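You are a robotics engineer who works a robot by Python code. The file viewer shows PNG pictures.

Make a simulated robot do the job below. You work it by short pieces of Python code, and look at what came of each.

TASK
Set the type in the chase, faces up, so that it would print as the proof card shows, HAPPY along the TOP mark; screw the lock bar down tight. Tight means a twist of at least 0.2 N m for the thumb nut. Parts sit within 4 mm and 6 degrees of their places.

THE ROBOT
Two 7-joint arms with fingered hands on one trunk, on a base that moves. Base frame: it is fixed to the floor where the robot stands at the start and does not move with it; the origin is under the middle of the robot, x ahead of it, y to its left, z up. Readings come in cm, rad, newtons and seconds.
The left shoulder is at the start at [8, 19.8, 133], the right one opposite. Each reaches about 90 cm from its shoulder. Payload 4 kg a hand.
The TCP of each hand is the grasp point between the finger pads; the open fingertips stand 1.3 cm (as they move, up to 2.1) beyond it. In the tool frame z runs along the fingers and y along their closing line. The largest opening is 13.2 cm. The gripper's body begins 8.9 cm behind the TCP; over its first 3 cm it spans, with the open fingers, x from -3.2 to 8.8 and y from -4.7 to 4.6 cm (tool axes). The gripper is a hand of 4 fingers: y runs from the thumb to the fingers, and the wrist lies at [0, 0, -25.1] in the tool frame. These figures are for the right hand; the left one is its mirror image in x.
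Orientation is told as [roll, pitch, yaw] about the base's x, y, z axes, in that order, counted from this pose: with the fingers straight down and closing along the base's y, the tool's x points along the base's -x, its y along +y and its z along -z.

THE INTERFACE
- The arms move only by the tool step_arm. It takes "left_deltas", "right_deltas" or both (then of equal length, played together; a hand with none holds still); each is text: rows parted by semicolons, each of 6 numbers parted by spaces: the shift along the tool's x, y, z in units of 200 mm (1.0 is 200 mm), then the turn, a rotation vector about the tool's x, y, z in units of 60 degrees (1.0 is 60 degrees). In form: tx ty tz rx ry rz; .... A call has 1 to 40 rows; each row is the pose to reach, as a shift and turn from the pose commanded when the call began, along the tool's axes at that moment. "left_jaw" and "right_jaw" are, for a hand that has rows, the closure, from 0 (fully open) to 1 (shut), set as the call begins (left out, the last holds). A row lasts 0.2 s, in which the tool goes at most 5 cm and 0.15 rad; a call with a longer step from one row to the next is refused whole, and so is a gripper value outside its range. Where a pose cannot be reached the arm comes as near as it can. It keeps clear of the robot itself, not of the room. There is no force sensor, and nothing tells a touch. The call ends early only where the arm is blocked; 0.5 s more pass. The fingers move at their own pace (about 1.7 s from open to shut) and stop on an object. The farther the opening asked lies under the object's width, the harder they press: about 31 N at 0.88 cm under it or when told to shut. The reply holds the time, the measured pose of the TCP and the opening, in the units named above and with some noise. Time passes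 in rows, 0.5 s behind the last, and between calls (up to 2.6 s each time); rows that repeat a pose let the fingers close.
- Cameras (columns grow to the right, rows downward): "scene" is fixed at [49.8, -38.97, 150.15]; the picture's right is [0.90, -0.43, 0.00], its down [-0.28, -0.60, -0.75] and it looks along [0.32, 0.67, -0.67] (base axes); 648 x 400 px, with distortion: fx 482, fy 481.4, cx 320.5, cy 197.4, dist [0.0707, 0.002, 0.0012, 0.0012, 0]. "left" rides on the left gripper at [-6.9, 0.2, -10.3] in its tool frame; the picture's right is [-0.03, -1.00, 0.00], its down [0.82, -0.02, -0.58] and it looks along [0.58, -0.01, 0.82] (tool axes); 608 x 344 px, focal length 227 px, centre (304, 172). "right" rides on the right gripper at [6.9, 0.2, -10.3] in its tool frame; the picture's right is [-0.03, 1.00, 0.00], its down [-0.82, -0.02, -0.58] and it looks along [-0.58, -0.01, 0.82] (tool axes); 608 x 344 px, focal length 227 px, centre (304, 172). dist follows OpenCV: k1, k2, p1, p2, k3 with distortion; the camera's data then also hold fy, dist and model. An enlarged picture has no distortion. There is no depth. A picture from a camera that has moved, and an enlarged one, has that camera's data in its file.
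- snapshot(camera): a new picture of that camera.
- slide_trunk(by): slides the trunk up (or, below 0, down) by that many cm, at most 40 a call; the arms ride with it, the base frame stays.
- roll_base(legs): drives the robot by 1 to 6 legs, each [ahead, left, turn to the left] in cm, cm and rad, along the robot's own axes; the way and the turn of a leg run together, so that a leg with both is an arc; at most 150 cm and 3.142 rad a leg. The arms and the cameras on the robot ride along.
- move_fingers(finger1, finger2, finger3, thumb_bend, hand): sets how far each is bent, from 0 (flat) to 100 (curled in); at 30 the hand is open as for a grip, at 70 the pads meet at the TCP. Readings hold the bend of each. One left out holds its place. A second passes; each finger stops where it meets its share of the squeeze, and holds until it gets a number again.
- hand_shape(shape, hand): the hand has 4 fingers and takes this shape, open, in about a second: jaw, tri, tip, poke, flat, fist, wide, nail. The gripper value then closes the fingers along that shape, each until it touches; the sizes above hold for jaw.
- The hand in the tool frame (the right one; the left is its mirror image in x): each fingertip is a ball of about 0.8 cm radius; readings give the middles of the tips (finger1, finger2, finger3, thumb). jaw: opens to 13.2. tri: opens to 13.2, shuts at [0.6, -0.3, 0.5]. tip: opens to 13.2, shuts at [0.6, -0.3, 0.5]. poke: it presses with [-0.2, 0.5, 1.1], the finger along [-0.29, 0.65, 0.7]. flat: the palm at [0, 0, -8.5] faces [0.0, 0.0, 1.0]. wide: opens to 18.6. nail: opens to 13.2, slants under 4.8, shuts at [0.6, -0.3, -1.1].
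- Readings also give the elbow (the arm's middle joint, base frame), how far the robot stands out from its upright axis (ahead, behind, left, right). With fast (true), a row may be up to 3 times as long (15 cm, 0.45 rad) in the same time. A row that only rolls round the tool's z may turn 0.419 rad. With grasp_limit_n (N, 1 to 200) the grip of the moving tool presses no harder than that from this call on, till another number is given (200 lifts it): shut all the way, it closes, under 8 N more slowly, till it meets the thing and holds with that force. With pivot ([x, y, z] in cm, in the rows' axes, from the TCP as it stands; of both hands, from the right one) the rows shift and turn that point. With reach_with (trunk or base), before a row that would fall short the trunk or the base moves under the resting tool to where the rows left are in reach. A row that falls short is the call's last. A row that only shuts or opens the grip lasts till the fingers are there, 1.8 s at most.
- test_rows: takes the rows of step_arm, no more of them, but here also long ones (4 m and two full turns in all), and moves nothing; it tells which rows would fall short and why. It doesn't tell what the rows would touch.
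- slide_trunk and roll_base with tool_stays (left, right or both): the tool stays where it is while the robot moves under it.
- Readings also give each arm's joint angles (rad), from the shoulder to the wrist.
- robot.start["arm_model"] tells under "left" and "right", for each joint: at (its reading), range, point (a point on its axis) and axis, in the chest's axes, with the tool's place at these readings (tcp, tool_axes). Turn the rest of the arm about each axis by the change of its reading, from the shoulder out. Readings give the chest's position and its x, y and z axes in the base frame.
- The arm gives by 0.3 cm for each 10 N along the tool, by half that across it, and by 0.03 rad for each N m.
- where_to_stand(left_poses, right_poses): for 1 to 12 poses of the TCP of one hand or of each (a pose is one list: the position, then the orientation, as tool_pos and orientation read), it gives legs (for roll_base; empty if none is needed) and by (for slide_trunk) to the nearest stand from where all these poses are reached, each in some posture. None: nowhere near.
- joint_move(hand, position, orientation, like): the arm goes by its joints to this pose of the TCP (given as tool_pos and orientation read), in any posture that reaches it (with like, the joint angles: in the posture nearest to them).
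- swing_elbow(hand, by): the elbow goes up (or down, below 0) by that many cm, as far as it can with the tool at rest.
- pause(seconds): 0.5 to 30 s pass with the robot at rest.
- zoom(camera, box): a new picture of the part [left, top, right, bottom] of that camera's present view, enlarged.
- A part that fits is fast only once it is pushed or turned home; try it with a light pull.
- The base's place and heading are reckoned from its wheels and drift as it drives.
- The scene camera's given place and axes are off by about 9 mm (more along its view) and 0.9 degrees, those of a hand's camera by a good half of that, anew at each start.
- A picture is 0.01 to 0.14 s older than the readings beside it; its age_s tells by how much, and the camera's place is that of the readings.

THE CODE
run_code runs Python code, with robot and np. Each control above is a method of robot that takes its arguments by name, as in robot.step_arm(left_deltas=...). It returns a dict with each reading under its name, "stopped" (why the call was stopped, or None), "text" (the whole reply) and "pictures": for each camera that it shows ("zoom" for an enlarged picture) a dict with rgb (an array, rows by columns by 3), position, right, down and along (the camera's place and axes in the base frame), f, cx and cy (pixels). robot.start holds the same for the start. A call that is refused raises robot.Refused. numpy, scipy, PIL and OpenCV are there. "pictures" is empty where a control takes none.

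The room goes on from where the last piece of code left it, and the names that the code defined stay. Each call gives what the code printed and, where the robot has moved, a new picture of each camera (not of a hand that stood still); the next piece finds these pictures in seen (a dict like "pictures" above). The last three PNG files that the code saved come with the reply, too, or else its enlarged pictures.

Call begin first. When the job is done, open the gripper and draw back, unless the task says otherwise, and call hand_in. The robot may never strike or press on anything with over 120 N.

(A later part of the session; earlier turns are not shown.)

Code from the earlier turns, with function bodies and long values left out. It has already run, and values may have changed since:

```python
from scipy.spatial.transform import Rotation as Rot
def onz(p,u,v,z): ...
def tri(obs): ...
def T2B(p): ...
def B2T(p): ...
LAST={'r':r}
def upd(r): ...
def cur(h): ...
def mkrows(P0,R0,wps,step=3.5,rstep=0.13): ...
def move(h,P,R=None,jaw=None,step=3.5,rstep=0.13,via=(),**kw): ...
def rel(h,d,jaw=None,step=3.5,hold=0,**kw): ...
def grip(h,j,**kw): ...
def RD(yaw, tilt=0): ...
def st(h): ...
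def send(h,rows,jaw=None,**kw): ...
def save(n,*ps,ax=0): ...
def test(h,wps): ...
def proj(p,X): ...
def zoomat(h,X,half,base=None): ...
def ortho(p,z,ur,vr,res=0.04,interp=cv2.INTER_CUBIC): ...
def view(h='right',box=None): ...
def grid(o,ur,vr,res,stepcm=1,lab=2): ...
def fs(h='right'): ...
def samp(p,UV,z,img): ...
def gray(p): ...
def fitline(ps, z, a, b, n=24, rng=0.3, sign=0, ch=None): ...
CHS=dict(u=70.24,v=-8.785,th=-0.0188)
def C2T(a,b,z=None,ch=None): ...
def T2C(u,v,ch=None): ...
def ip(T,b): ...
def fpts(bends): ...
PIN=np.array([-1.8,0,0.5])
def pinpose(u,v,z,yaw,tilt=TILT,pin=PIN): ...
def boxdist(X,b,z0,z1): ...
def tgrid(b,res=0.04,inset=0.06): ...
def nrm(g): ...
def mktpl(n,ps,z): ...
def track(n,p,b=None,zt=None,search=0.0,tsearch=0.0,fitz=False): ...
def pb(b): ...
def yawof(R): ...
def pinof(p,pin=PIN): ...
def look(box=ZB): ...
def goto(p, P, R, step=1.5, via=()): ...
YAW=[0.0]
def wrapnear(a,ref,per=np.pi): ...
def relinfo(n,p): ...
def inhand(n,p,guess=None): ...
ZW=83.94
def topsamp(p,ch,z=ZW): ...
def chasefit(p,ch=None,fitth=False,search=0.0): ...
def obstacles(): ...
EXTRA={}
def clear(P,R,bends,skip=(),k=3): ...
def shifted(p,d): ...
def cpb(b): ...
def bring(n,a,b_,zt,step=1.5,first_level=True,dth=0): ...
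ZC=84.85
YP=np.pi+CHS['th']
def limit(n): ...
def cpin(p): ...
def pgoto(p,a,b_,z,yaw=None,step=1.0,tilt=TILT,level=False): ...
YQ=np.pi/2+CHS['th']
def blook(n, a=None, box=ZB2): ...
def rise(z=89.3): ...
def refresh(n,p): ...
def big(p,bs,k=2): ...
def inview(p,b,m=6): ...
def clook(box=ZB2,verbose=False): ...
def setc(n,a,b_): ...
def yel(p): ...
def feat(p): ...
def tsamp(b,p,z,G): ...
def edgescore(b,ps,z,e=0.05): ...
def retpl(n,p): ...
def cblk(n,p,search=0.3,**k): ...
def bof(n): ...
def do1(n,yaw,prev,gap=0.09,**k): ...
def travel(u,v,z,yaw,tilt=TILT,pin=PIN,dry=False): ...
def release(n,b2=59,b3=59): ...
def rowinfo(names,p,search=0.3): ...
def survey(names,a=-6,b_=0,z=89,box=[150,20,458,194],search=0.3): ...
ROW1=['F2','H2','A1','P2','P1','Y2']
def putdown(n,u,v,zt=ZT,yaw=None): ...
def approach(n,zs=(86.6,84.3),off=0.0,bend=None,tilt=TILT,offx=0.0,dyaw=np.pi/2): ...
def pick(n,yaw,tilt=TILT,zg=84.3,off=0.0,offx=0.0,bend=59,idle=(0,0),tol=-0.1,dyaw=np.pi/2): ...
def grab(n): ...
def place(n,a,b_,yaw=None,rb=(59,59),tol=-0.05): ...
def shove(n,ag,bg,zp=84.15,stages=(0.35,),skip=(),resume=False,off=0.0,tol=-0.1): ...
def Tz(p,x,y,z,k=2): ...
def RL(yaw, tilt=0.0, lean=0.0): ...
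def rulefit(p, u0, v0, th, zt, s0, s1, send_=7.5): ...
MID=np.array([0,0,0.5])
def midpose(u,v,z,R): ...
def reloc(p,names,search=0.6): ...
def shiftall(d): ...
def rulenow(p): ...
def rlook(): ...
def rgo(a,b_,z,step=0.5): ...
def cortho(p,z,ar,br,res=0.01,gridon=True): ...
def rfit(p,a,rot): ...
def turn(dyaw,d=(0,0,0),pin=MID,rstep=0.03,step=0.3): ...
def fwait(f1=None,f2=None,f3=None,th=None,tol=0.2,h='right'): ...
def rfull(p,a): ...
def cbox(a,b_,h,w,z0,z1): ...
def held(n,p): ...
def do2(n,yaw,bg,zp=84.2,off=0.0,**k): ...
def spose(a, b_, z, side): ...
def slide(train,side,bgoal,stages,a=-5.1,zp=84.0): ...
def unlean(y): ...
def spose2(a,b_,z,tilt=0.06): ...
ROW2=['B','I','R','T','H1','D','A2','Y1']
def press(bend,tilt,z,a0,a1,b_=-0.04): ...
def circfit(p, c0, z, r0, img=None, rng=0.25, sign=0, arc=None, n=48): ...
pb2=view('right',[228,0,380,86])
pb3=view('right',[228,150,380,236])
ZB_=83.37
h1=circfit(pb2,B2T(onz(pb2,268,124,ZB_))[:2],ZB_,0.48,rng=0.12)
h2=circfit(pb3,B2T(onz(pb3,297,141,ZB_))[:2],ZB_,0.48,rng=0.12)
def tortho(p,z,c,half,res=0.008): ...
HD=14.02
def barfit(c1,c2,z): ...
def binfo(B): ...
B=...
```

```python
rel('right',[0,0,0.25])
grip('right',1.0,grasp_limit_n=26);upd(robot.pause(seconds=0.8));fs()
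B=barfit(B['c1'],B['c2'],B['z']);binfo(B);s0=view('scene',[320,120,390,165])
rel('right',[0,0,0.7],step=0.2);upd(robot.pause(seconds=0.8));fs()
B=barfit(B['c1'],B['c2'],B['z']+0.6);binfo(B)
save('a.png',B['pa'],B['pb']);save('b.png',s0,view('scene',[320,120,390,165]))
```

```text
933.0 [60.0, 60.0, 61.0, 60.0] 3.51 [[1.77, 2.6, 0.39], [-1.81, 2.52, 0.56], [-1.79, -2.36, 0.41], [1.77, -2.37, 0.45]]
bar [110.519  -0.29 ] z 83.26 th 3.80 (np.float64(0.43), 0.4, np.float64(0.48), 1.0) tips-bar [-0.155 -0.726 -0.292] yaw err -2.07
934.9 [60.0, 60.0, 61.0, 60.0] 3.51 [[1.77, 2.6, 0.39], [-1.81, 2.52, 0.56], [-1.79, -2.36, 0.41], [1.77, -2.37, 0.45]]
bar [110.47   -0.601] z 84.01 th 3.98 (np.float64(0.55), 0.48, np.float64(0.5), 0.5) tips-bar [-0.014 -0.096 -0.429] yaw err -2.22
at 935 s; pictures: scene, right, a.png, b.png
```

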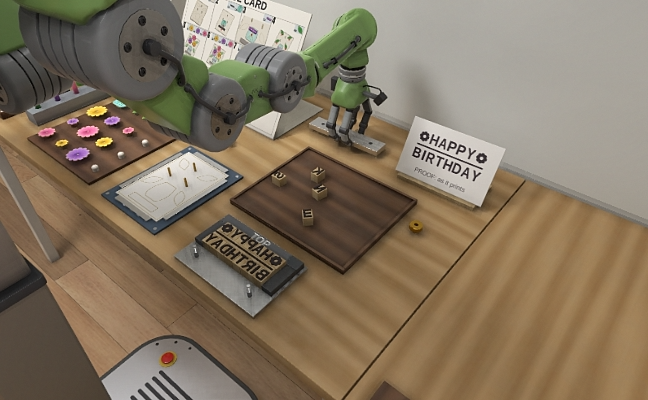

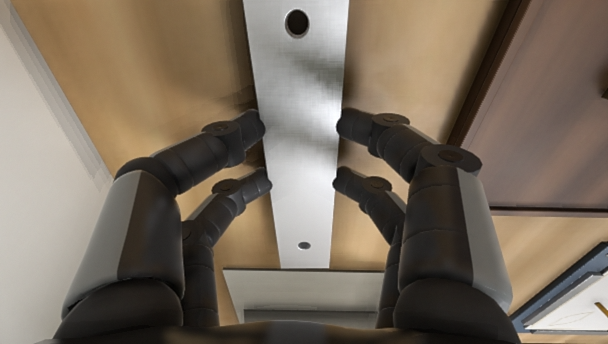

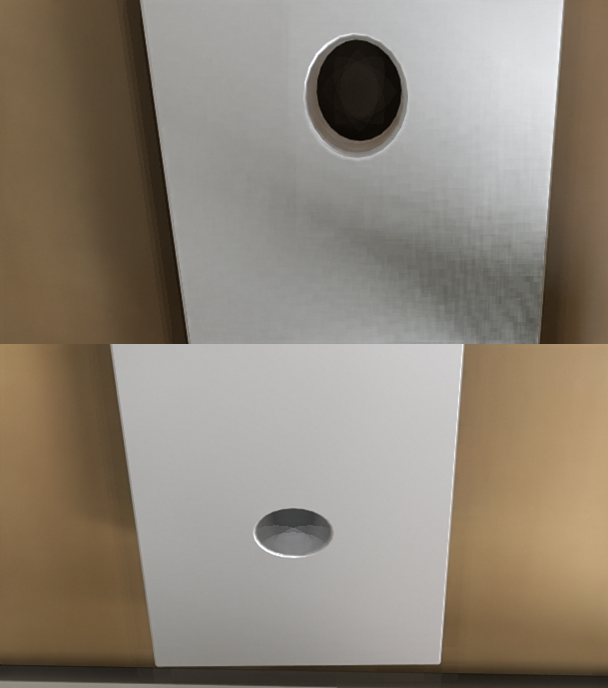

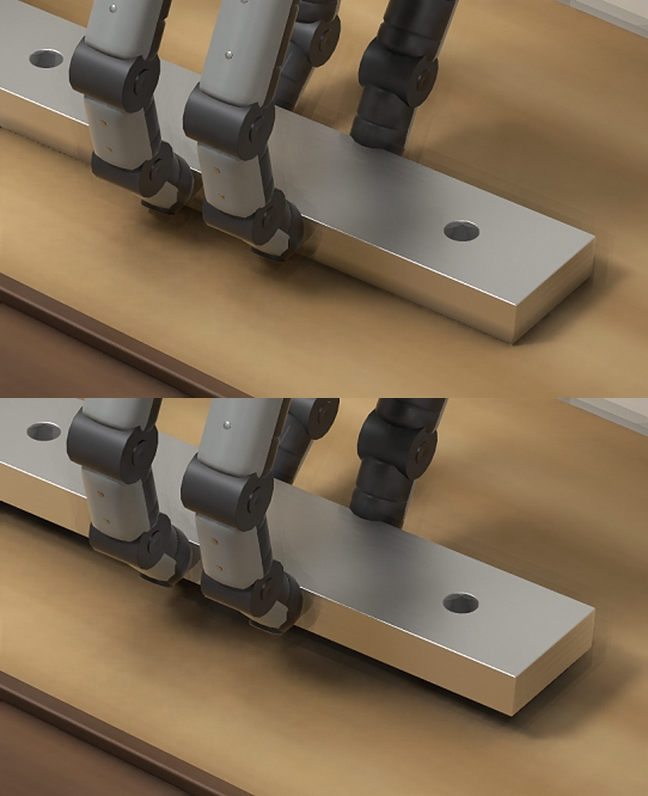

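```python
HPX=[np.array([297.,23.]),np.array([304.,245.5])]
def barheld():
    w=look();w=dict(w,f=226.9,cx=304.,cy=172.);z=pinof(w,MID)[2]+0.2
    c1=B2T(onz(w,*HPX[0],z))[:2];c2=B2T(onz(w,*HPX[1],z))[:2]
    B=barfit(c1,c2,z)
    for i,k in enumerate(['c1','c2']):HPX[i]=proj(w,T2B([*B[k],B['z']]))[0]
    return B
for i in range(2):
    B=barheld();binfo(B);print(HPX);upd(robot.pause(seconds=4))
rel('right',[0,0,2.5],step=0.5);B=barheld();binfo(B);print(HPX);fs()
save('b.png',view('scene',[300,100,400,165]))
```

```text
bar [110.307   0.026] z 83.88 th 1.35 (np.float64(0.42), 0.92, np.float64(0.48), 1.0) tips-bar [ 0.149 -0.723 -0.297] yaw err 0.42
[array([297.742,  22.85 ]), array([304.333, 245.765])]
bar [110.302   0.016] z 83.87 th 1.35 (np.float64(0.42), 0.92, np.float64(0.48), 1.0) tips-bar [ 0.149 -0.722 -0.299] yaw err 0.41
[array([297.74 ,  22.812]), array([304.343, 245.775])]
bar [110.306  -0.253] z 86.38 th 1.36 (np.float64(0.43), 0.88, np.float64(0.48), 1.0) tips-bar [ 0.148 -0.714 -0.282] yaw err 0.46
[array([297.86,  22.51]), array([304.238, 245.792])]
944.3 [60.0, 60.0, 61.0, 60.0] 3.51 [[1.77, 2.6, 0.39], [-1.8, 2.53, 0.48], [-1.79, -2.36, 0.41], [1.77, -2.37, 0.45]]
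at 944 s; pictures: scene, right, b.png
```

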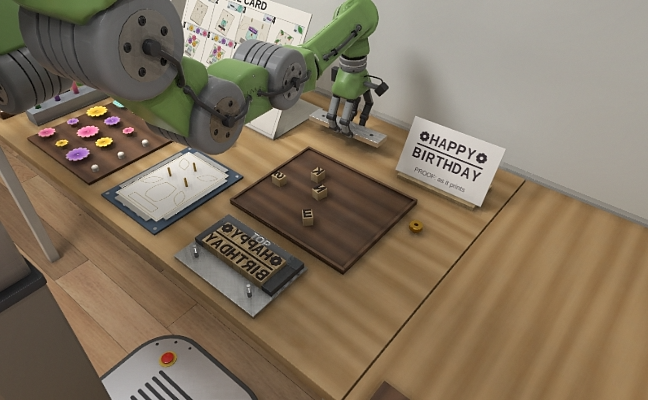

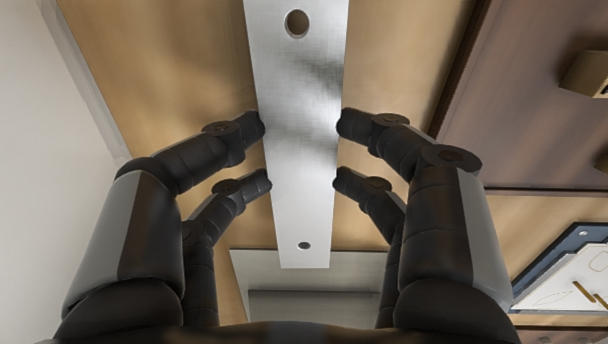

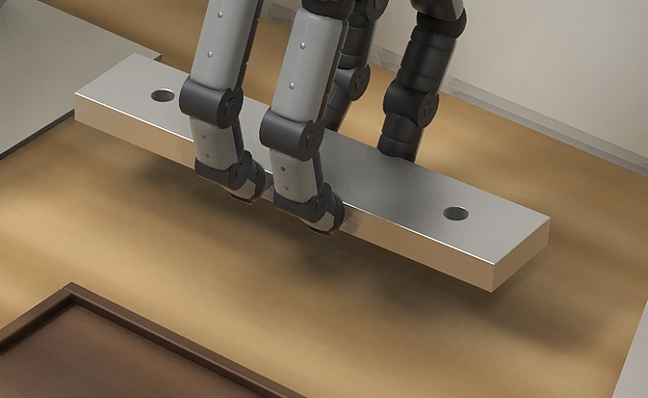

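```python
P0,R0=cur('right');move('right',P0+[0,0,2.2],step=1)
Rc=RD(np.pi/2+CHS['th']+np.radians(0.43),0)
move('right',*midpose(93,-5.5,88.4,Rc),step=1.5)
r=upd(robot.roll_base(legs=[[-15,-4,0]]));r=upd(robot.pause(seconds=1.5));print(r['stopped'],r['robot x, y, heading'],B2T(r['chest position']));st('right');fs()
P,R=midpose(*C2T(-8.43+0.15,-0.74),88.0,Rc);print(test('right',[(P,R),(P-[0,0,2.5],R)]))
move('right',P,R,step=1.5);st('right');YAW[0]=np.pi/2+CHS['th']
p=look([120,0,378,146]);print(reloc(p,['B','I','R','T','F2','H2','A1']))
save('a.png',p,view('right',[228,0,380,86]));save('b.png',view('scene',[170,205,310,320]))
```

```text
None [25.34, 18.81, 0.431] [ 30.998   6.025 129.2  ]
right T [78.173 -9.386 88.92 ] rpy [0.002 0.002 1.555] w 3.51 q [-0.12, -0.407, 1.417, 0.885, 2.21, 2.428, -0.803]
951.9 [60.0, 60.0, 61.0, 60.0] 3.51 [[1.77, 2.6, 0.39], [-1.8, 2.53, 0.48], [-1.79, -2.36, 0.41], [1.77, -2.37, 0.45]]
every row is in reach
right T [61.857 -9.491 88.44 ] rpy [0.002 0.002 1.555] w 3.51 q [-0.192, -1.136, 1.459, 1.574, 2.208, 2.431, -0.733]
  B 0.68 -0.07 -0.05 -0.8
  I 0.73 -0.07 -0.07 0.4
  R 0.64 -0.07 -0.07 -0.2
  T 0.36 -0.2 -0.46 23.5
  F2 0.98 -0.08 -0.07 0.3
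  H2 0.93 -0.07 -0.07 0.1
  A1 0.92 -0.08 -0.08 -0.3
[-0.076 -0.07 ]
at 955 s; pictures: scene, right, left, a.png, b.png
```

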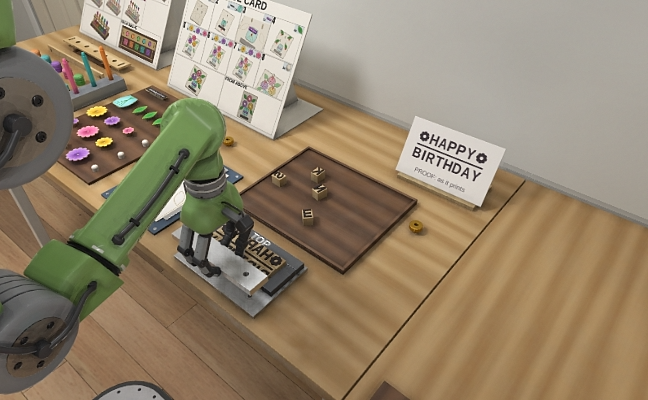

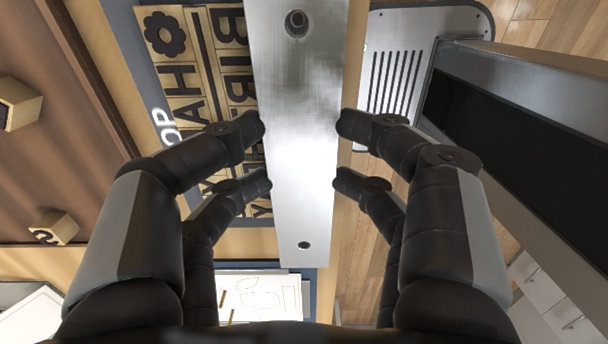

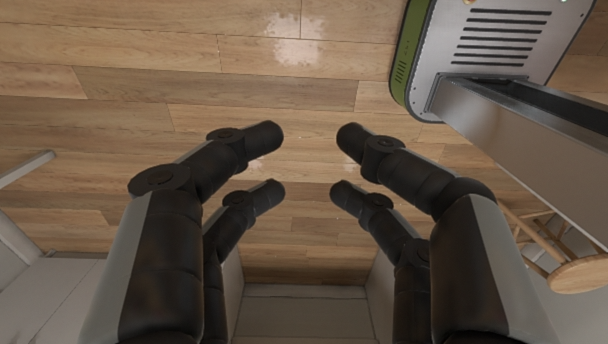

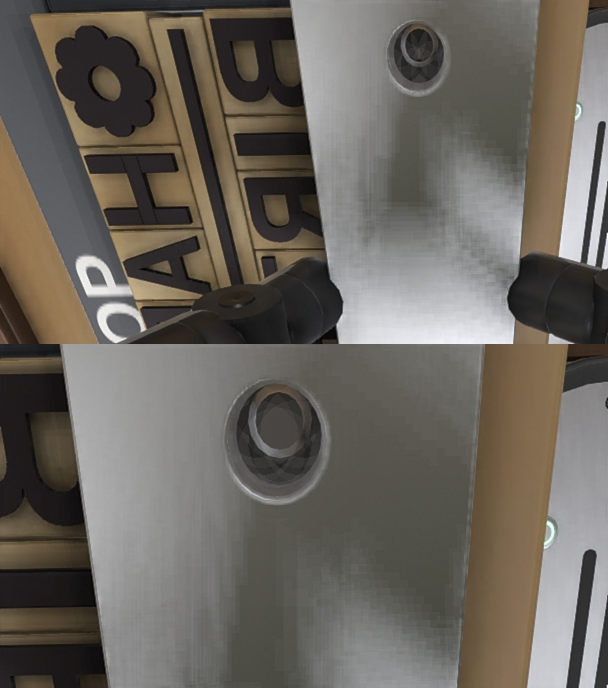

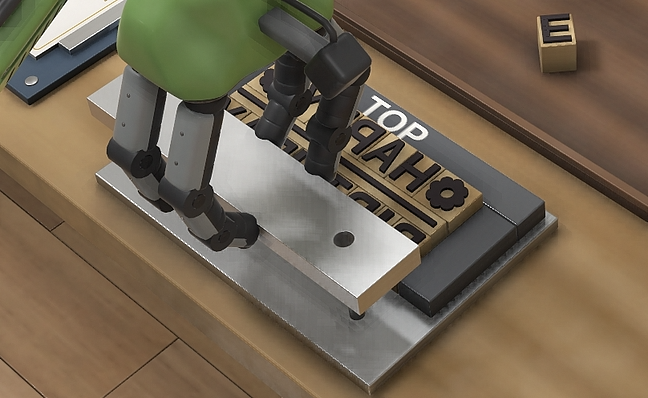

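```python
shiftall([-0.076,-0.07])
BOXB=[120,0,378,146]
def barstate(show=None):
    p=look(BOXB);w=dict(p,f=226.9,cx=304.,cy=172.);zb=pinof(p,MID)[2]+0.29
    c,thr,k=rulefit(p,*C2T(-3.1,0),CHS['th'],ZC,-7,-1)
    ph=view('right',[253,0,355,57]);pf=zoomat('right',onz(w,*HPX[1],zb),51,base=w)
    c2,r2,q2=circfit(pf,B2T(onz(w,*HPX[1],zb))[:2],zb,0.485,rng=0.12,sign=1)
    # near hole centre from the two long edges; its place along the bar from the top rim
    c1,r1,q1=circfit(ph,B2T(onz(w,297.2,24.0,zb))[:2],zb,0.50,rng=0.045)
    e=[fitline([p],zb,(c1[0]+s*2,c1[1]-0.3),(c1[0]+s*2+0.08,c1[1]+3.8),rng=0.25)[0] for s in(1,-1)]
    mid=(e[0][:4]+e[1][:4])/2;the=np.arctan2(-(mid[2]-mid[0]),mid[3]-mid[1]);d=c2-c1;thh=np.arctan2(-d[0],d[1])
    S=B2T(onz(w,297.8,22.5,85.35))[:2]
    print('zb %.2f'%zb,'holes',T2C(*c1),T2C(*c2),'r %.2f q %.2f'%(r1,q1),'dist %.2f'%np.linalg.norm(d),'| angle to rule: holes %.2f edges %.2f'%(np.degrees(thh-thr),np.degrees(the-thr)),'rule a %.2f'%T2C(*c)[0],'rule th %.2f'%np.degrees(thr-CHS['th']))
    o=[tortho(ph,z,c1,0.75,0.004) for z in(zb,zb-1.2,85.35)]
    return dict(p=p,ph=ph,c1=c1,c2=c2,zb=zb,thr=thr,thh=thh,o=np.hstack(o),rule=c)
S_=barstate();o0=S_['o']
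rel('right',[0,0,86.95-S_['zb']],step=0.4)
S_=barstate();save('a.png',o0,S_['o']);save('b.png',view('scene',[225,262,285,312]))
```

```text
zb 88.26 holes [-8.385 -6.906] [-8.387  6.992] r 0.48 q 0.90 dist 13.90 | angle to rule: holes 0.20 edges 0.57 rule a -3.11 rule th -0.19
zb 86.71 holes [-8.562 -6.875] [-8.54   7.033] r 0.48 q 0.94 dist 13.91 | angle to rule: holes 0.20 edges 0.01 rule a -3.37 rule th -0.29
at 956 s; pictures: scene, right, a.png, b.png
```

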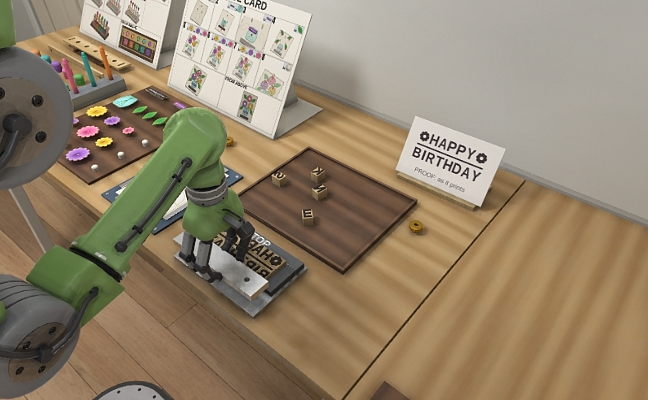

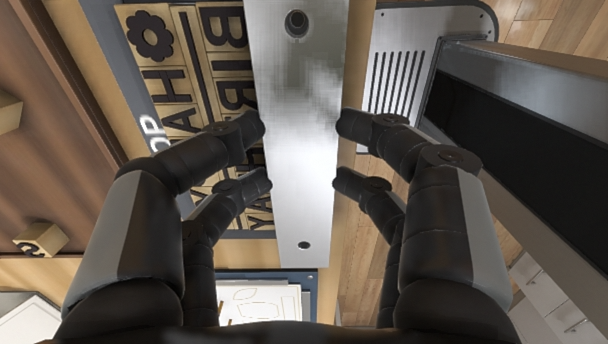

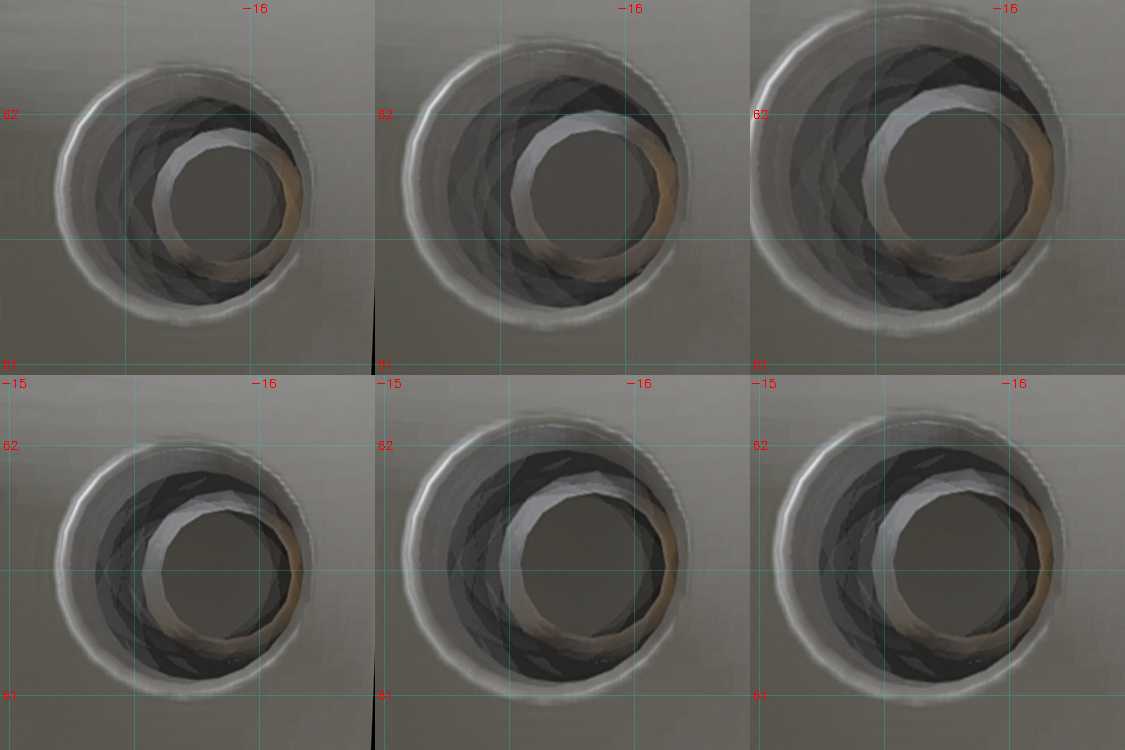

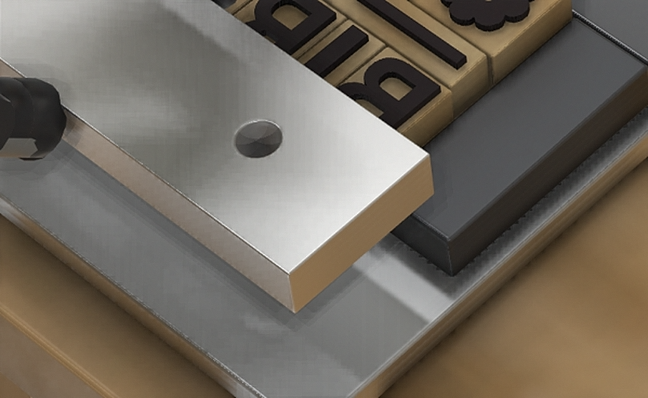

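```python
turn(-np.radians(0.15),d=(0.0,-0.12,0),pin=np.array([6.3,0,0.5]))
S_=barstate();os_=[S_['o']];ss=[]
for i in range(2):
    rel('right',[0,0,-0.25],step=0.13);S_=barstate();os_.append(S_['o']);fs();ss.append(view('scene',[175,235,285,312]))
save('a.png',*os_);save('b.png',*ss);save('c.png',view('right',[253,215,355,272]))
```

```text
zb 86.91 holes [-8.411 -7.001] [-8.37   6.917] r 0.48 q 1.00 dist 13.92 | angle to rule: holes 0.27 edges 0.11 rule a -3.12 rule th -0.44
zb 86.57 holes [-8.499 -6.985] [-8.487  6.921] r 0.48 q 0.98 dist 13.91 | angle to rule: holes 0.26 edges 0.08 rule a -3.26 rule th -0.31
957.3 [60.0, 60.0, 61.0, 60.0] 3.51 [[1.77, 2.6, 0.39], [-1.8, 2.53, 0.48], [-1.79, -2.36, 0.41], [1.77, -2.37, 0.45]]
zb 86.30 holes [-8.4   -7.047] [-8.394  6.843] r 0.48 q 1.00 dist 13.89 | angle to rule: holes 0.17 edges -0.04 rule a -3.24 rule th -0.20
958.0 [60.0, 60.0, 61.0, 60.0] 3.51 [[1.77, 2.6, 0.39], [-1.8, 2.53, 0.48], [-1.79, -2.36, 0.41], [1.77, -2.37, 0.45]]
at 958 s; pictures: scene, right, a.png, b.png, c.png
```

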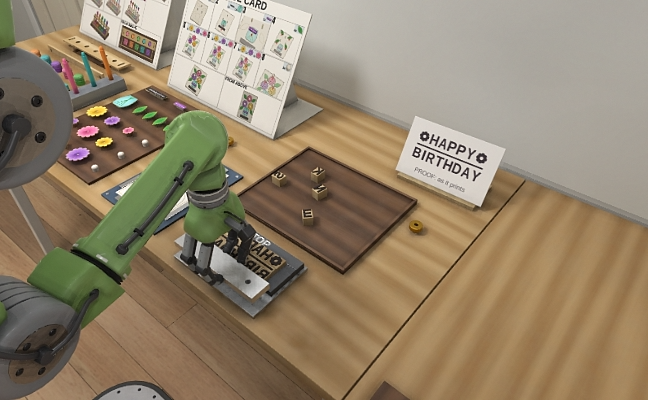

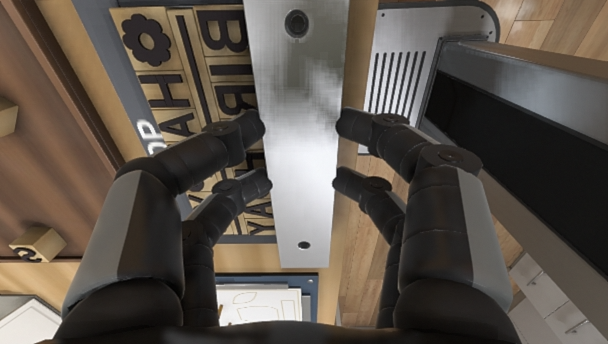

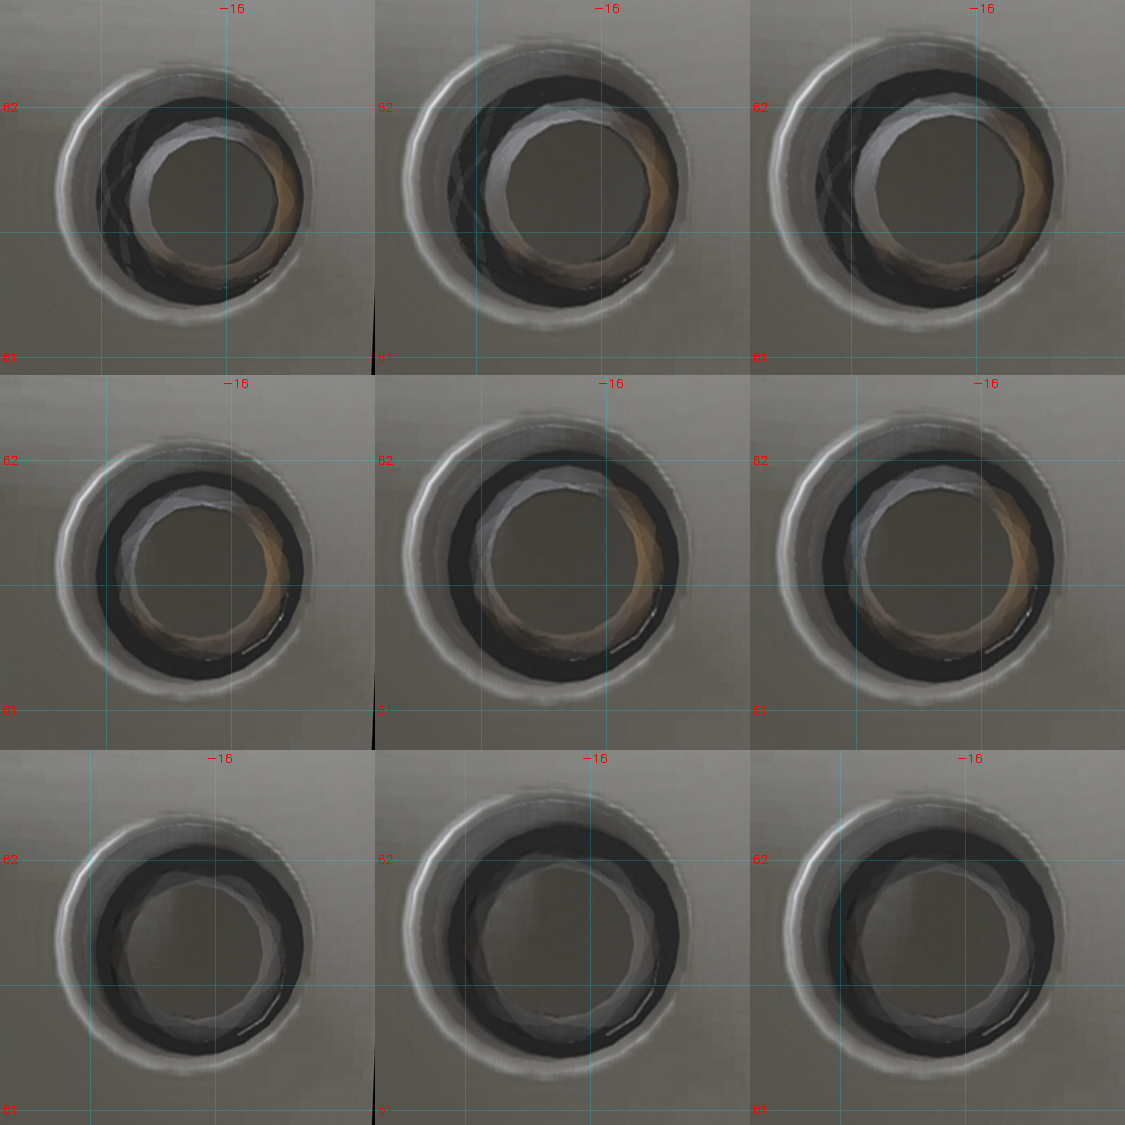

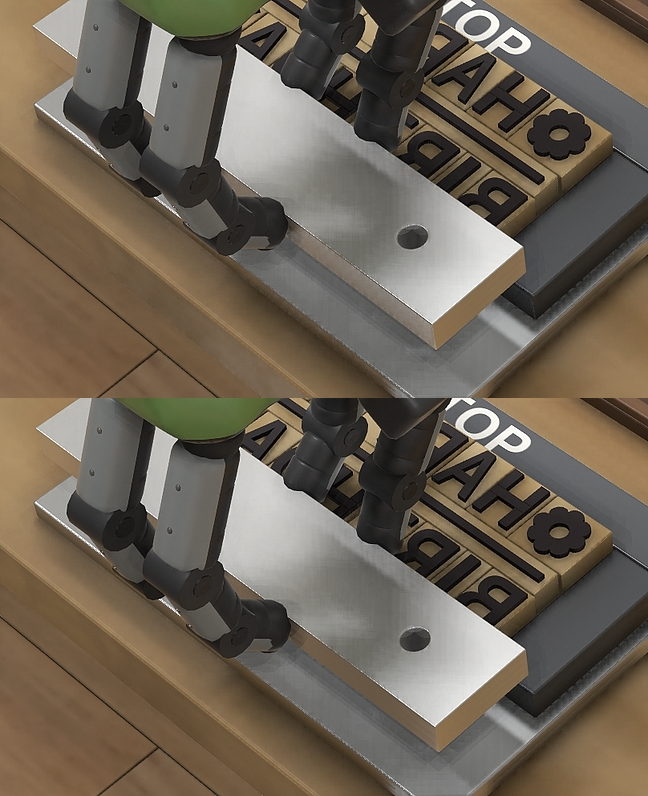

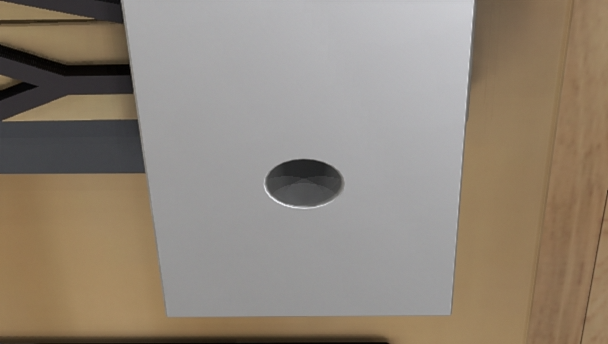

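```python
def farpx():
    w=look();w=dict(w,f=226.9,cx=304.,cy=172.);zb=pinof(w,MID)[2]+0.29
    pf=view('right',[253,215,355,272]);c2,r2,q2=circfit(pf,B2T(onz(w,*HPX[1],zb))[:2],zb,0.485,rng=0.15,sign=1);return proj(w,T2B([*c2,zb]))[0],round(q2,2),pf
print(farpx()[:2])
os_=[]
for i in range(2):
    P0,R0=cur('right');c=P0+R0@np.array([0,0.15,1.3]);Rx=Rot.from_rotvec(T2B([0,-0.05,0])).as_matrix()
    send('right',mkrows(P0,R0,[(c+Rx@(P0-c)+[0,0,-0.14],Rx@R0)],0.1,0.02))
    f=farpx();print(f[:2]);fs();ph=view('right',[253,0,355,57]);os_.append(np.hstack([ph['rgb'],f[2]['rgb']]))
save('a.png',*os_);save('b.png',view('scene',[175,235,285,312]))
```

```text
(array([304.067, 245.391]), 1.0)
(array([304.105, 245.438]), 1.0)
958.9 [60.0, 60.0, 61.0, 60.0] 3.53 [[1.77, 2.6, 0.39], [-1.8, 2.53, 0.48], [-1.79, -2.36, 0.41], [1.77, -2.37, 0.45]]
(array([304.099, 245.397]), 0.77)
959.9 [60.0, 60.0, 61.0, 60.0] 3.53 [[1.77, 2.6, 0.39], [-1.8, 2.53, 0.48], [-1.79, -2.36, 0.41], [1.77, -2.37, 0.45]]
at 960 s; pictures: scene, right, a.png, b.png
```

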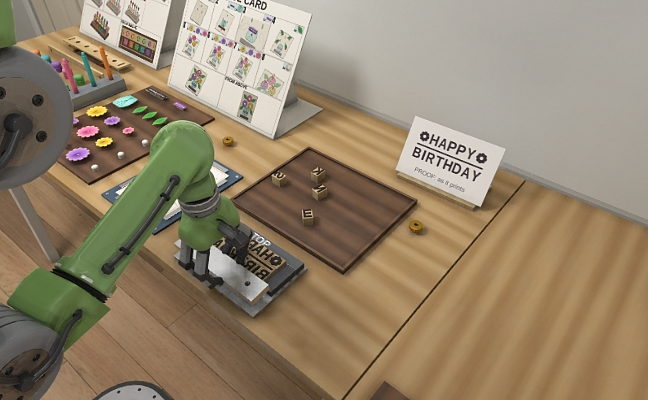

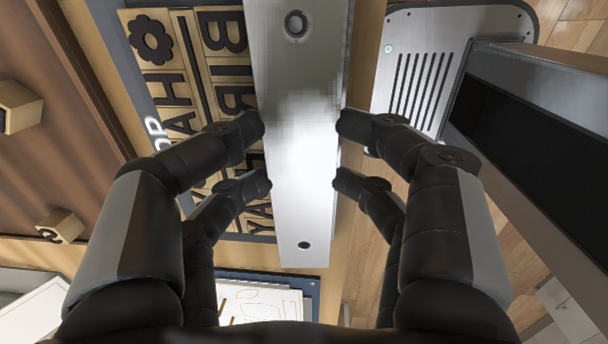

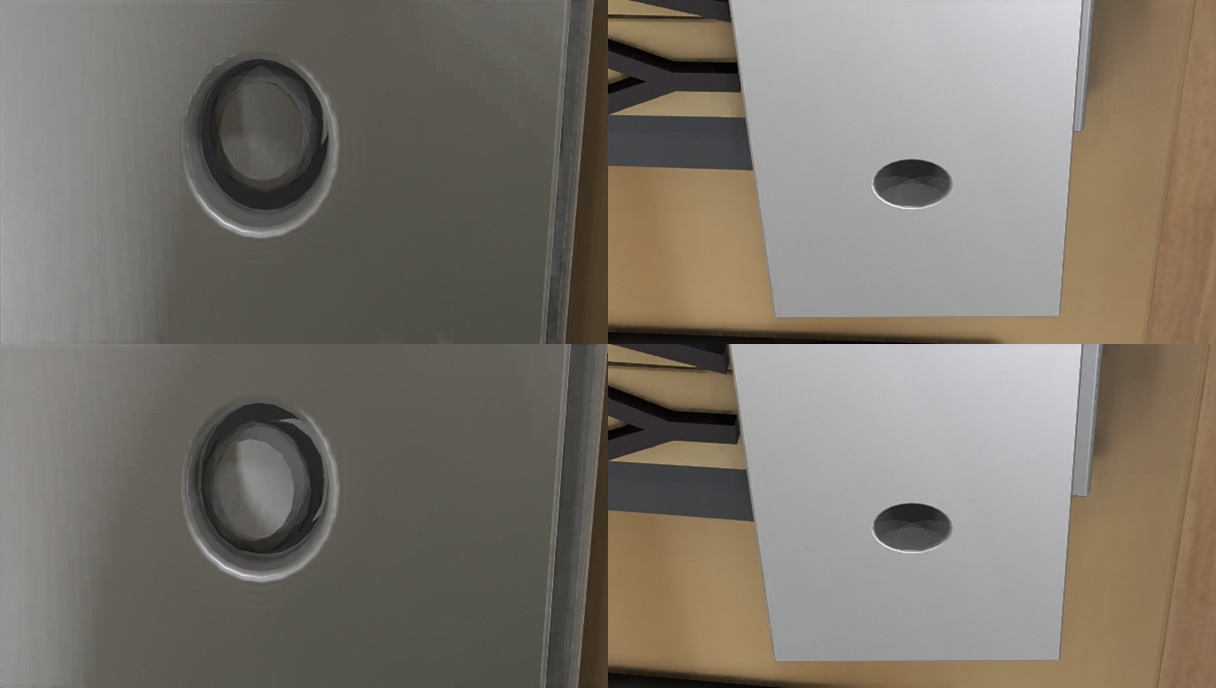

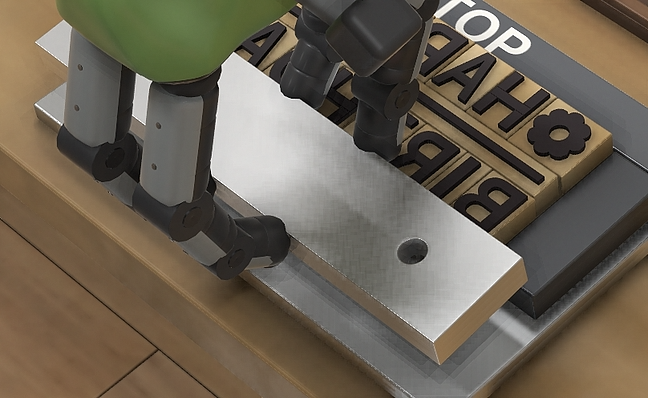

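```python
grip('right',0.66,grasp_limit_n=200);upd(robot.pause(seconds=0.8));fs()
s0=view('scene',[170,205,310,320]);p0=view('right')
rel('right',[0,0,4],step=1)
save('a.png',s0,view('scene',[170,205,310,320]))
```

```text
961.8 [57.0, 57.0, 57.0, 56.0] 4.5 [[1.78, 3.0, 0.49], [-1.9, 3.02, 0.46], [-1.84, -3.0, 0.59], [1.76, -2.97, 0.5]]
at 963 s; pictures: scene, right, a.png
```

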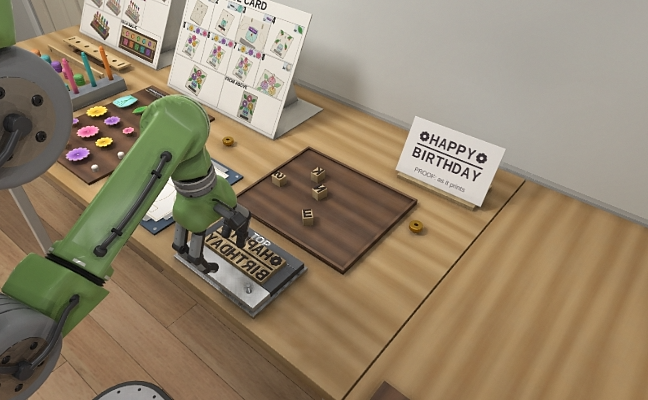

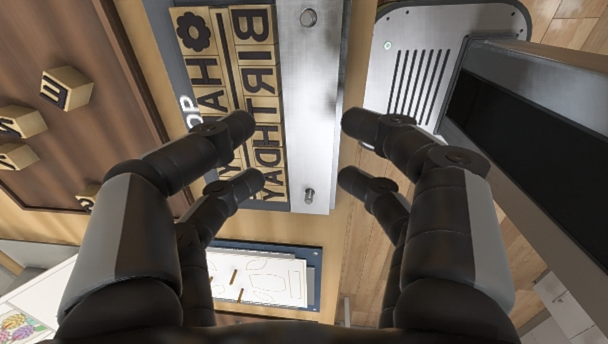

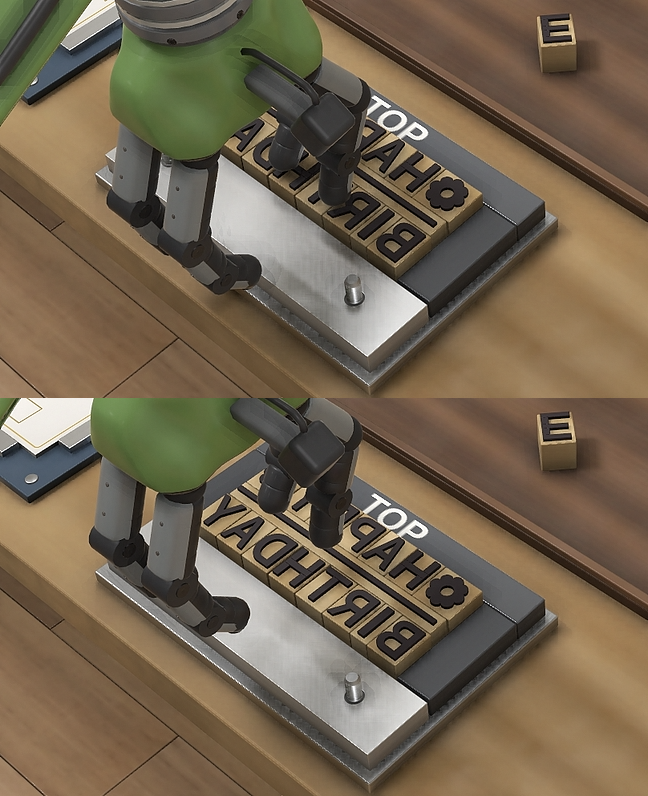

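```python
EXTRA['bar']=cbox(-8.43,0,4.0,19.9,82.7,83.96)
fwait(0,0,0,0)
P0,R0=cur('right');c=B2T(P0+R0@PIN);move('right',*pinpose(c[0],c[1],90,YQ));YAW[0]=YQ
p=survey(ROW1+ROW2,a=-7,z=90,box=[150,30,458,204]);save('a.png',big(p,[]))
w=dict(p,f=226.9,cx=304.,cy=172.);pl=look();print(chasefit(zoomat('right',T2B(C2T(1.1,0,ZW)),90,base=dict(pl,f=226.9,cx=304.,cy=172.)),fitth=True),CHS)
NV=[]
for (u,v,z,yaw,tilt) in[(88,-29,90,YP,0.17),(90,-29,90,2.3,0.17),(86,-29,88,0.3,0.0)]:
    travel(u,v,z,yaw,tilt);NV.append(zoomat('right',T2B([93.8,-29,83]),51))
save('b.png',*NV)
```

```text
pose fix top [-0.038 -0.139  0.068] 0.97
  F2 a -1.24 b -6.43 rot 0.4 zt 84.85 sc 0.99
  H2 a -1.23 b -4.15 rot 0.0 zt 84.85 sc 0.94
  A1 a -1.26 b -2.13 rot 0.3 zt 84.85 sc 0.98
  P2 a -1.25 b -0.15 rot 0.9 zt 84.85 sc 0.97
  P1 a -1.29 b 1.85 rot 0.8 zt 84.85 sc 0.95
  Y2 a -1.27 b 3.89 rot 0.1 zt 84.85 sc 0.97
  F1 a -1.29 b 6.27 rot 0.4 zt 84.85 sc 0.97
  B a -4.99 b -6.75 rot -0.7 zt 84.85 sc 0.93
  I a -4.96 b -5.13 rot -179.5 zt 84.85 sc 0.96
  R a -5.00 b -3.59 rot -0.0 zt 84.85 sc 0.97
  T a -5.02 b -1.57 rot 0.2 zt 84.85 sc 0.97
  H1 a -4.98 b 0.54 rot -179.4 zt 84.85 sc 0.97
  D a -4.99 b 2.65 rot -0.5 zt 84.85 sc 0.92
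  A2 a -4.99 b 4.65 rot 1.0 zt 84.85 sc 0.98
  Y1 a -5.01 b 6.65 rot 1.1 zt 84.85 sc 0.96
(array([70.258, -8.868, 83.882, -0.016]), np.float64(0.9702362438638327)) {'u': np.float64(70.22015193660306), 'v': np.float64(-9.003347210982756), 'th': -0.0188}
at 978 s; pictures: scene, right, a.png, b.png
```

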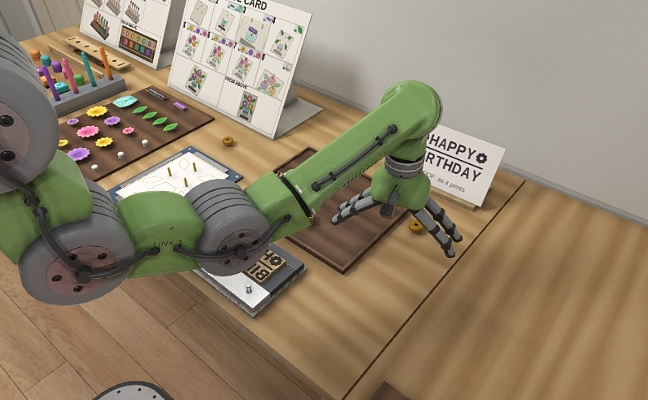

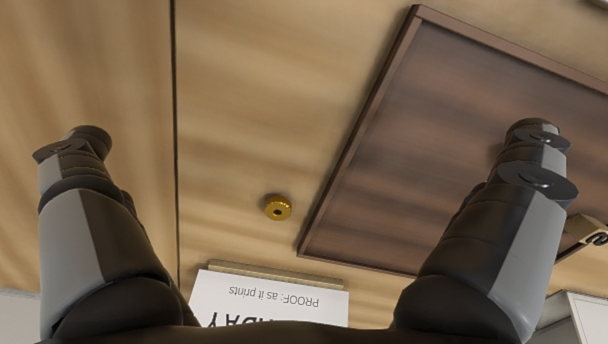

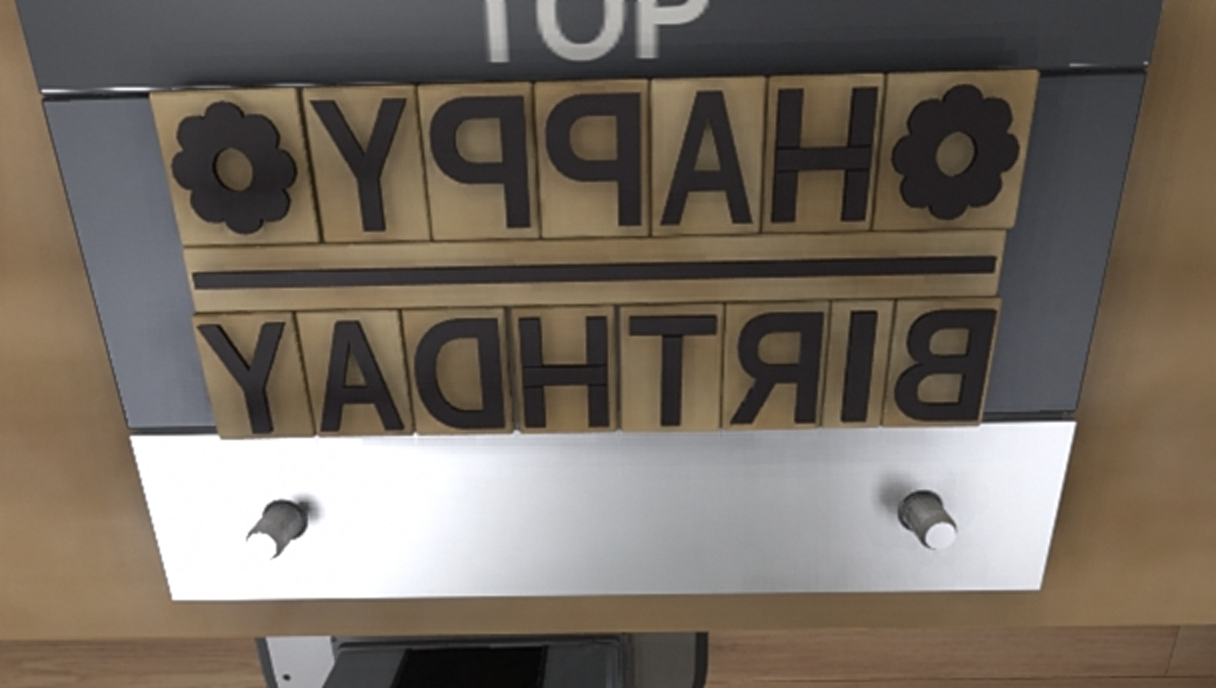

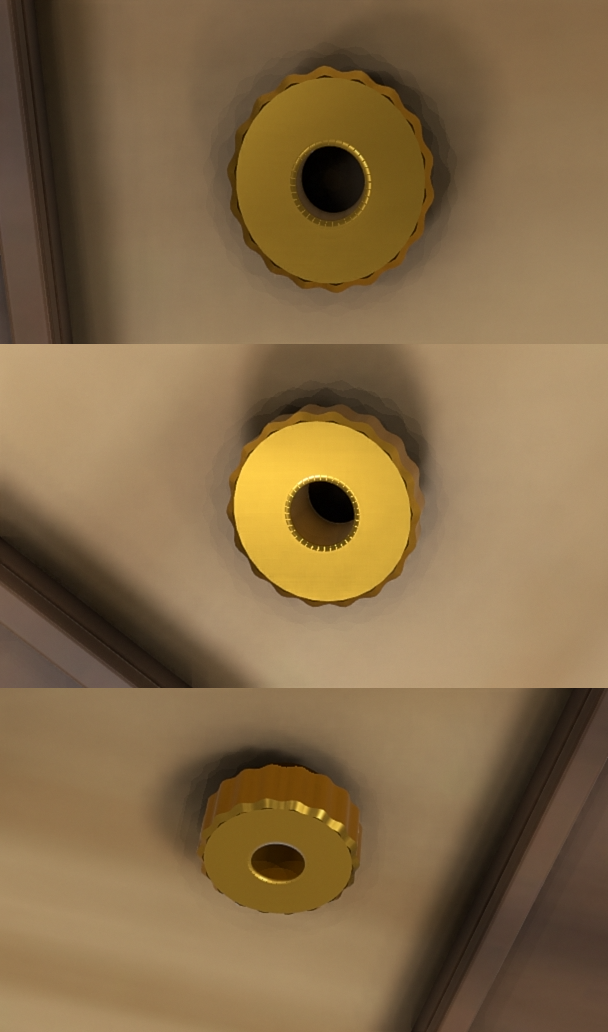

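```python
X,e=tri([(NV[0],330.5,183),(NV[1],322,169.5),(NV[2],277.5,174)]);NUT=B2T(X);print(NUT,e)
for p in NV:
    print(circfit(p,NUT[:2],NUT[2],0.45,rng=0.12),circfit(p,NUT[:2],NUT[2],1.15,rng=0.12))
# knurl height from the oblique view
p=NV[2];cam=B2T(p['position']);d=(cam[:2]-NUT[:2]);d/=np.linalg.norm(d)
for zz in np.arange(NUT[2],82.0,-0.2):print(round(zz,2),proj(p,T2B([*(NUT[:2]+d*1.25),zz]))[0])
ps=view('scene',[400,215,432,238]);save('a.png',ps)
print(onz(p,300,80,82.1))
```

```text
[ 93.636 -29.354  83.37 ] [0.01, 0.08, 0.07]
(array([ 93.601, -29.362]), np.float64(0.4715653499956474), 0.75) (array([ 93.633, -29.362]), np.float64(1.2030662576382576), 0.9583333333333334)
(array([ 93.611, -29.259]), np.float64(0.48385574188632496), 0.8541666666666666) (array([ 93.635, -29.267]), np.float64(1.206466954888116), 1.0)
(array([ 93.622, -29.411]), np.float64(0.4290072236349588), 1.0) (array([ 93.634, -29.41 ]), np.float64(1.2004847817365842), 0.8958333333333334)
83.37 [288.953 120.583]
83.17 [290.151 111.807]
82.97 [291.33  103.164]
82.77 [292.491  94.651]
82.57 [293.635  86.265]
82.37 [294.762  78.003]
82.17 [295.872  69.862]
[96.331 12.983 82.1  ]
at 978 s; pictures: a.png
```

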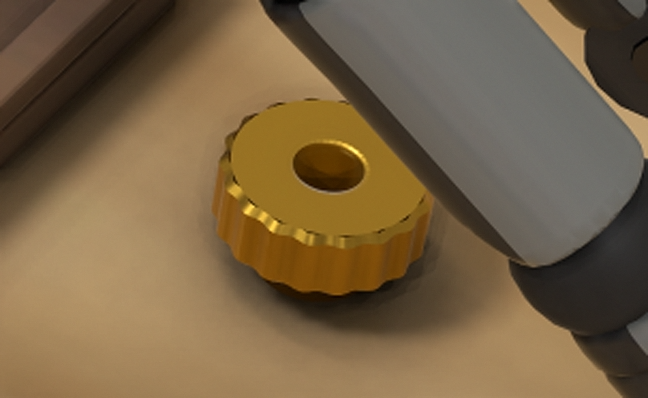

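```python
ZTAB=82.0;NT=0.1
def nutfit(c,z,w=None,fitz=True):
    w=w or dict(look(),f=226.9,cx=304.,cy=172.)
    p=zoomat('right',T2B([c[0],c[1],z]),51,base=w);cam=B2T(p['position']);c=np.array(c[:2],float)
    a=p['rgb'].astype(float);gold=np.clip((a[...,0]+a[...,1])/2-1.6*a[...,2],0,None)
    # coarse: centre of the gold ring
    best=None;an=np.linspace(0,2*np.pi,24,endpoint=False);D=np.c_[np.cos(an),np.sin(an)]
    for du in np.arange(-0.5,0.51,0.05):
        for dv in np.arange(-0.5,0.51,0.05):
            g=samp(p,np.vstack([c+[du,dv]+D*r for r in(0.56,0.8,1.1)]),z,gold)[0];h=samp(p,c+[du,dv]+D*0.33,z,gold)[0]
            s=g.mean()-1.5*g.std()-0.7*h.mean()
            if best is None or s>best[0]:best=(s,du,dv)
    c=c+best[1:];c,r,q=circfit(p,c,z,1.2,rng=0.12,n=72)
    if fitz:
        k=1.203/r;z=cam[2]-(cam[2]-z)*k;c=cam[:2]+(c-cam[:2])*k
    return dict(c=np.r_[c,z],r=r,q=q,p=p)
def ninfo(N):
    p=N['p'];pin=pinof(p);e=RD(yawof(p['R'])).T@T2B(np.r_[pin[:2]-N['c'][:2],0])
    print('nut',N['c'],'r %.3f q %.2f'%(N['r'],N['q']),'pinch off x %.2f y %.2f dz %.2f'%(e[0],e[1],pin[2]-N['c'][2]));return e
def nutapproach(c,yaw,tilt=NT,dzs=(2.5,0.7,-0.28)):
    N=nutfit(c,c[2],fitz=False);ninfo(N)
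    for dz in dzs:
        P,R=pinpose(*N['c'][:2],N['c'][2]+dz,yaw,tilt);h=pinof(N['p'])[2]-(N['c'][2]+dz)
        goto(N['p'],P,R,step=1.0 if dz>0 else 0.35,via=[(P+[0,0,h],R)]);N=nutfit(c,c[2],fitz=(dz<1));ninfo(N)
    return N
rise(89.3);fwait(0,58,58,0)
travel(88,-29.3,89.3,YP,NT);travel(NUT[0],NUT[1],89,YP,NT)
N=nutapproach(NUT,YP);fs()
save('a.png',look(),N['p']);save('b.png',view('scene',[385,195,450,245]))
```

```text
Traceback (most recent call last):
  File "code113", line 27, in <module>
    rise(89.3);fwait(0,58,58,0)
               ~~~~~^^^^^^^^^^^
  File "code73", line 18, in fwait
    raise RuntimeError('fingers not there %s'%LAST['r'][h+'_fingertips'])
RuntimeError: fingers not there [[1.83, 10.44, -1.26], [-1.79, 3.03, 0.5], [-1.81, -2.91, 0.49], [1.8, -9.81, -1.16]]
at 987 s; pictures: scene, right
```

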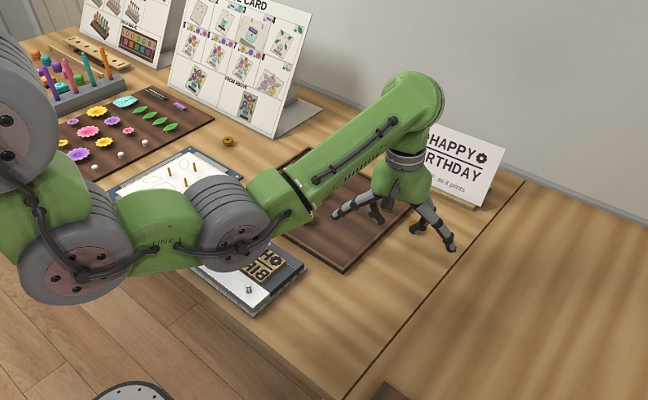

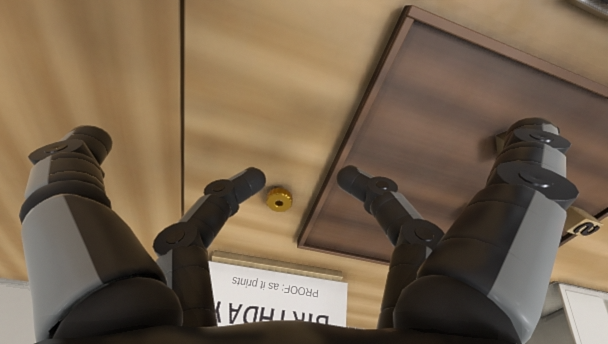

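```python
fwait(0,59,59,0,tol=0.3)
travel(88,-29.3,89.3,YP,NT);travel(NUT[0],NUT[1],89,YP,NT)
N=nutapproach(NUT,YP);fs()
save('a.png',look(),N['p']);save('b.png',view('scene',[385,195,450,245]))
```

```text
nut [ 93.613 -29.359  83.37 ] r 1.211 q 1.00 pinch off x -0.17 y -0.12 dz 5.61
nut [ 93.639 -29.39   83.37 ] r 1.212 q 0.92 pinch off x 0.05 y -0.11 dz 2.58
nut [ 93.715 -29.392  83.49 ] r 1.215 q 0.96 pinch off x -0.10 y 0.04 dz 0.51
nut [ 93.791 -29.367  83.52 ] r 1.219 q 0.94 pinch off x 0.01 y -0.02 dz -0.25
997.7 [0.0, 59.0, 59.0, 0.0] 18.66 [[1.83, 10.44, -1.26], [-1.86, 2.59, 0.53], [-1.78, -2.6, 0.45], [1.8, -9.81, -1.16]]
at 998 s; pictures: scene, right, a.png, b.png
```

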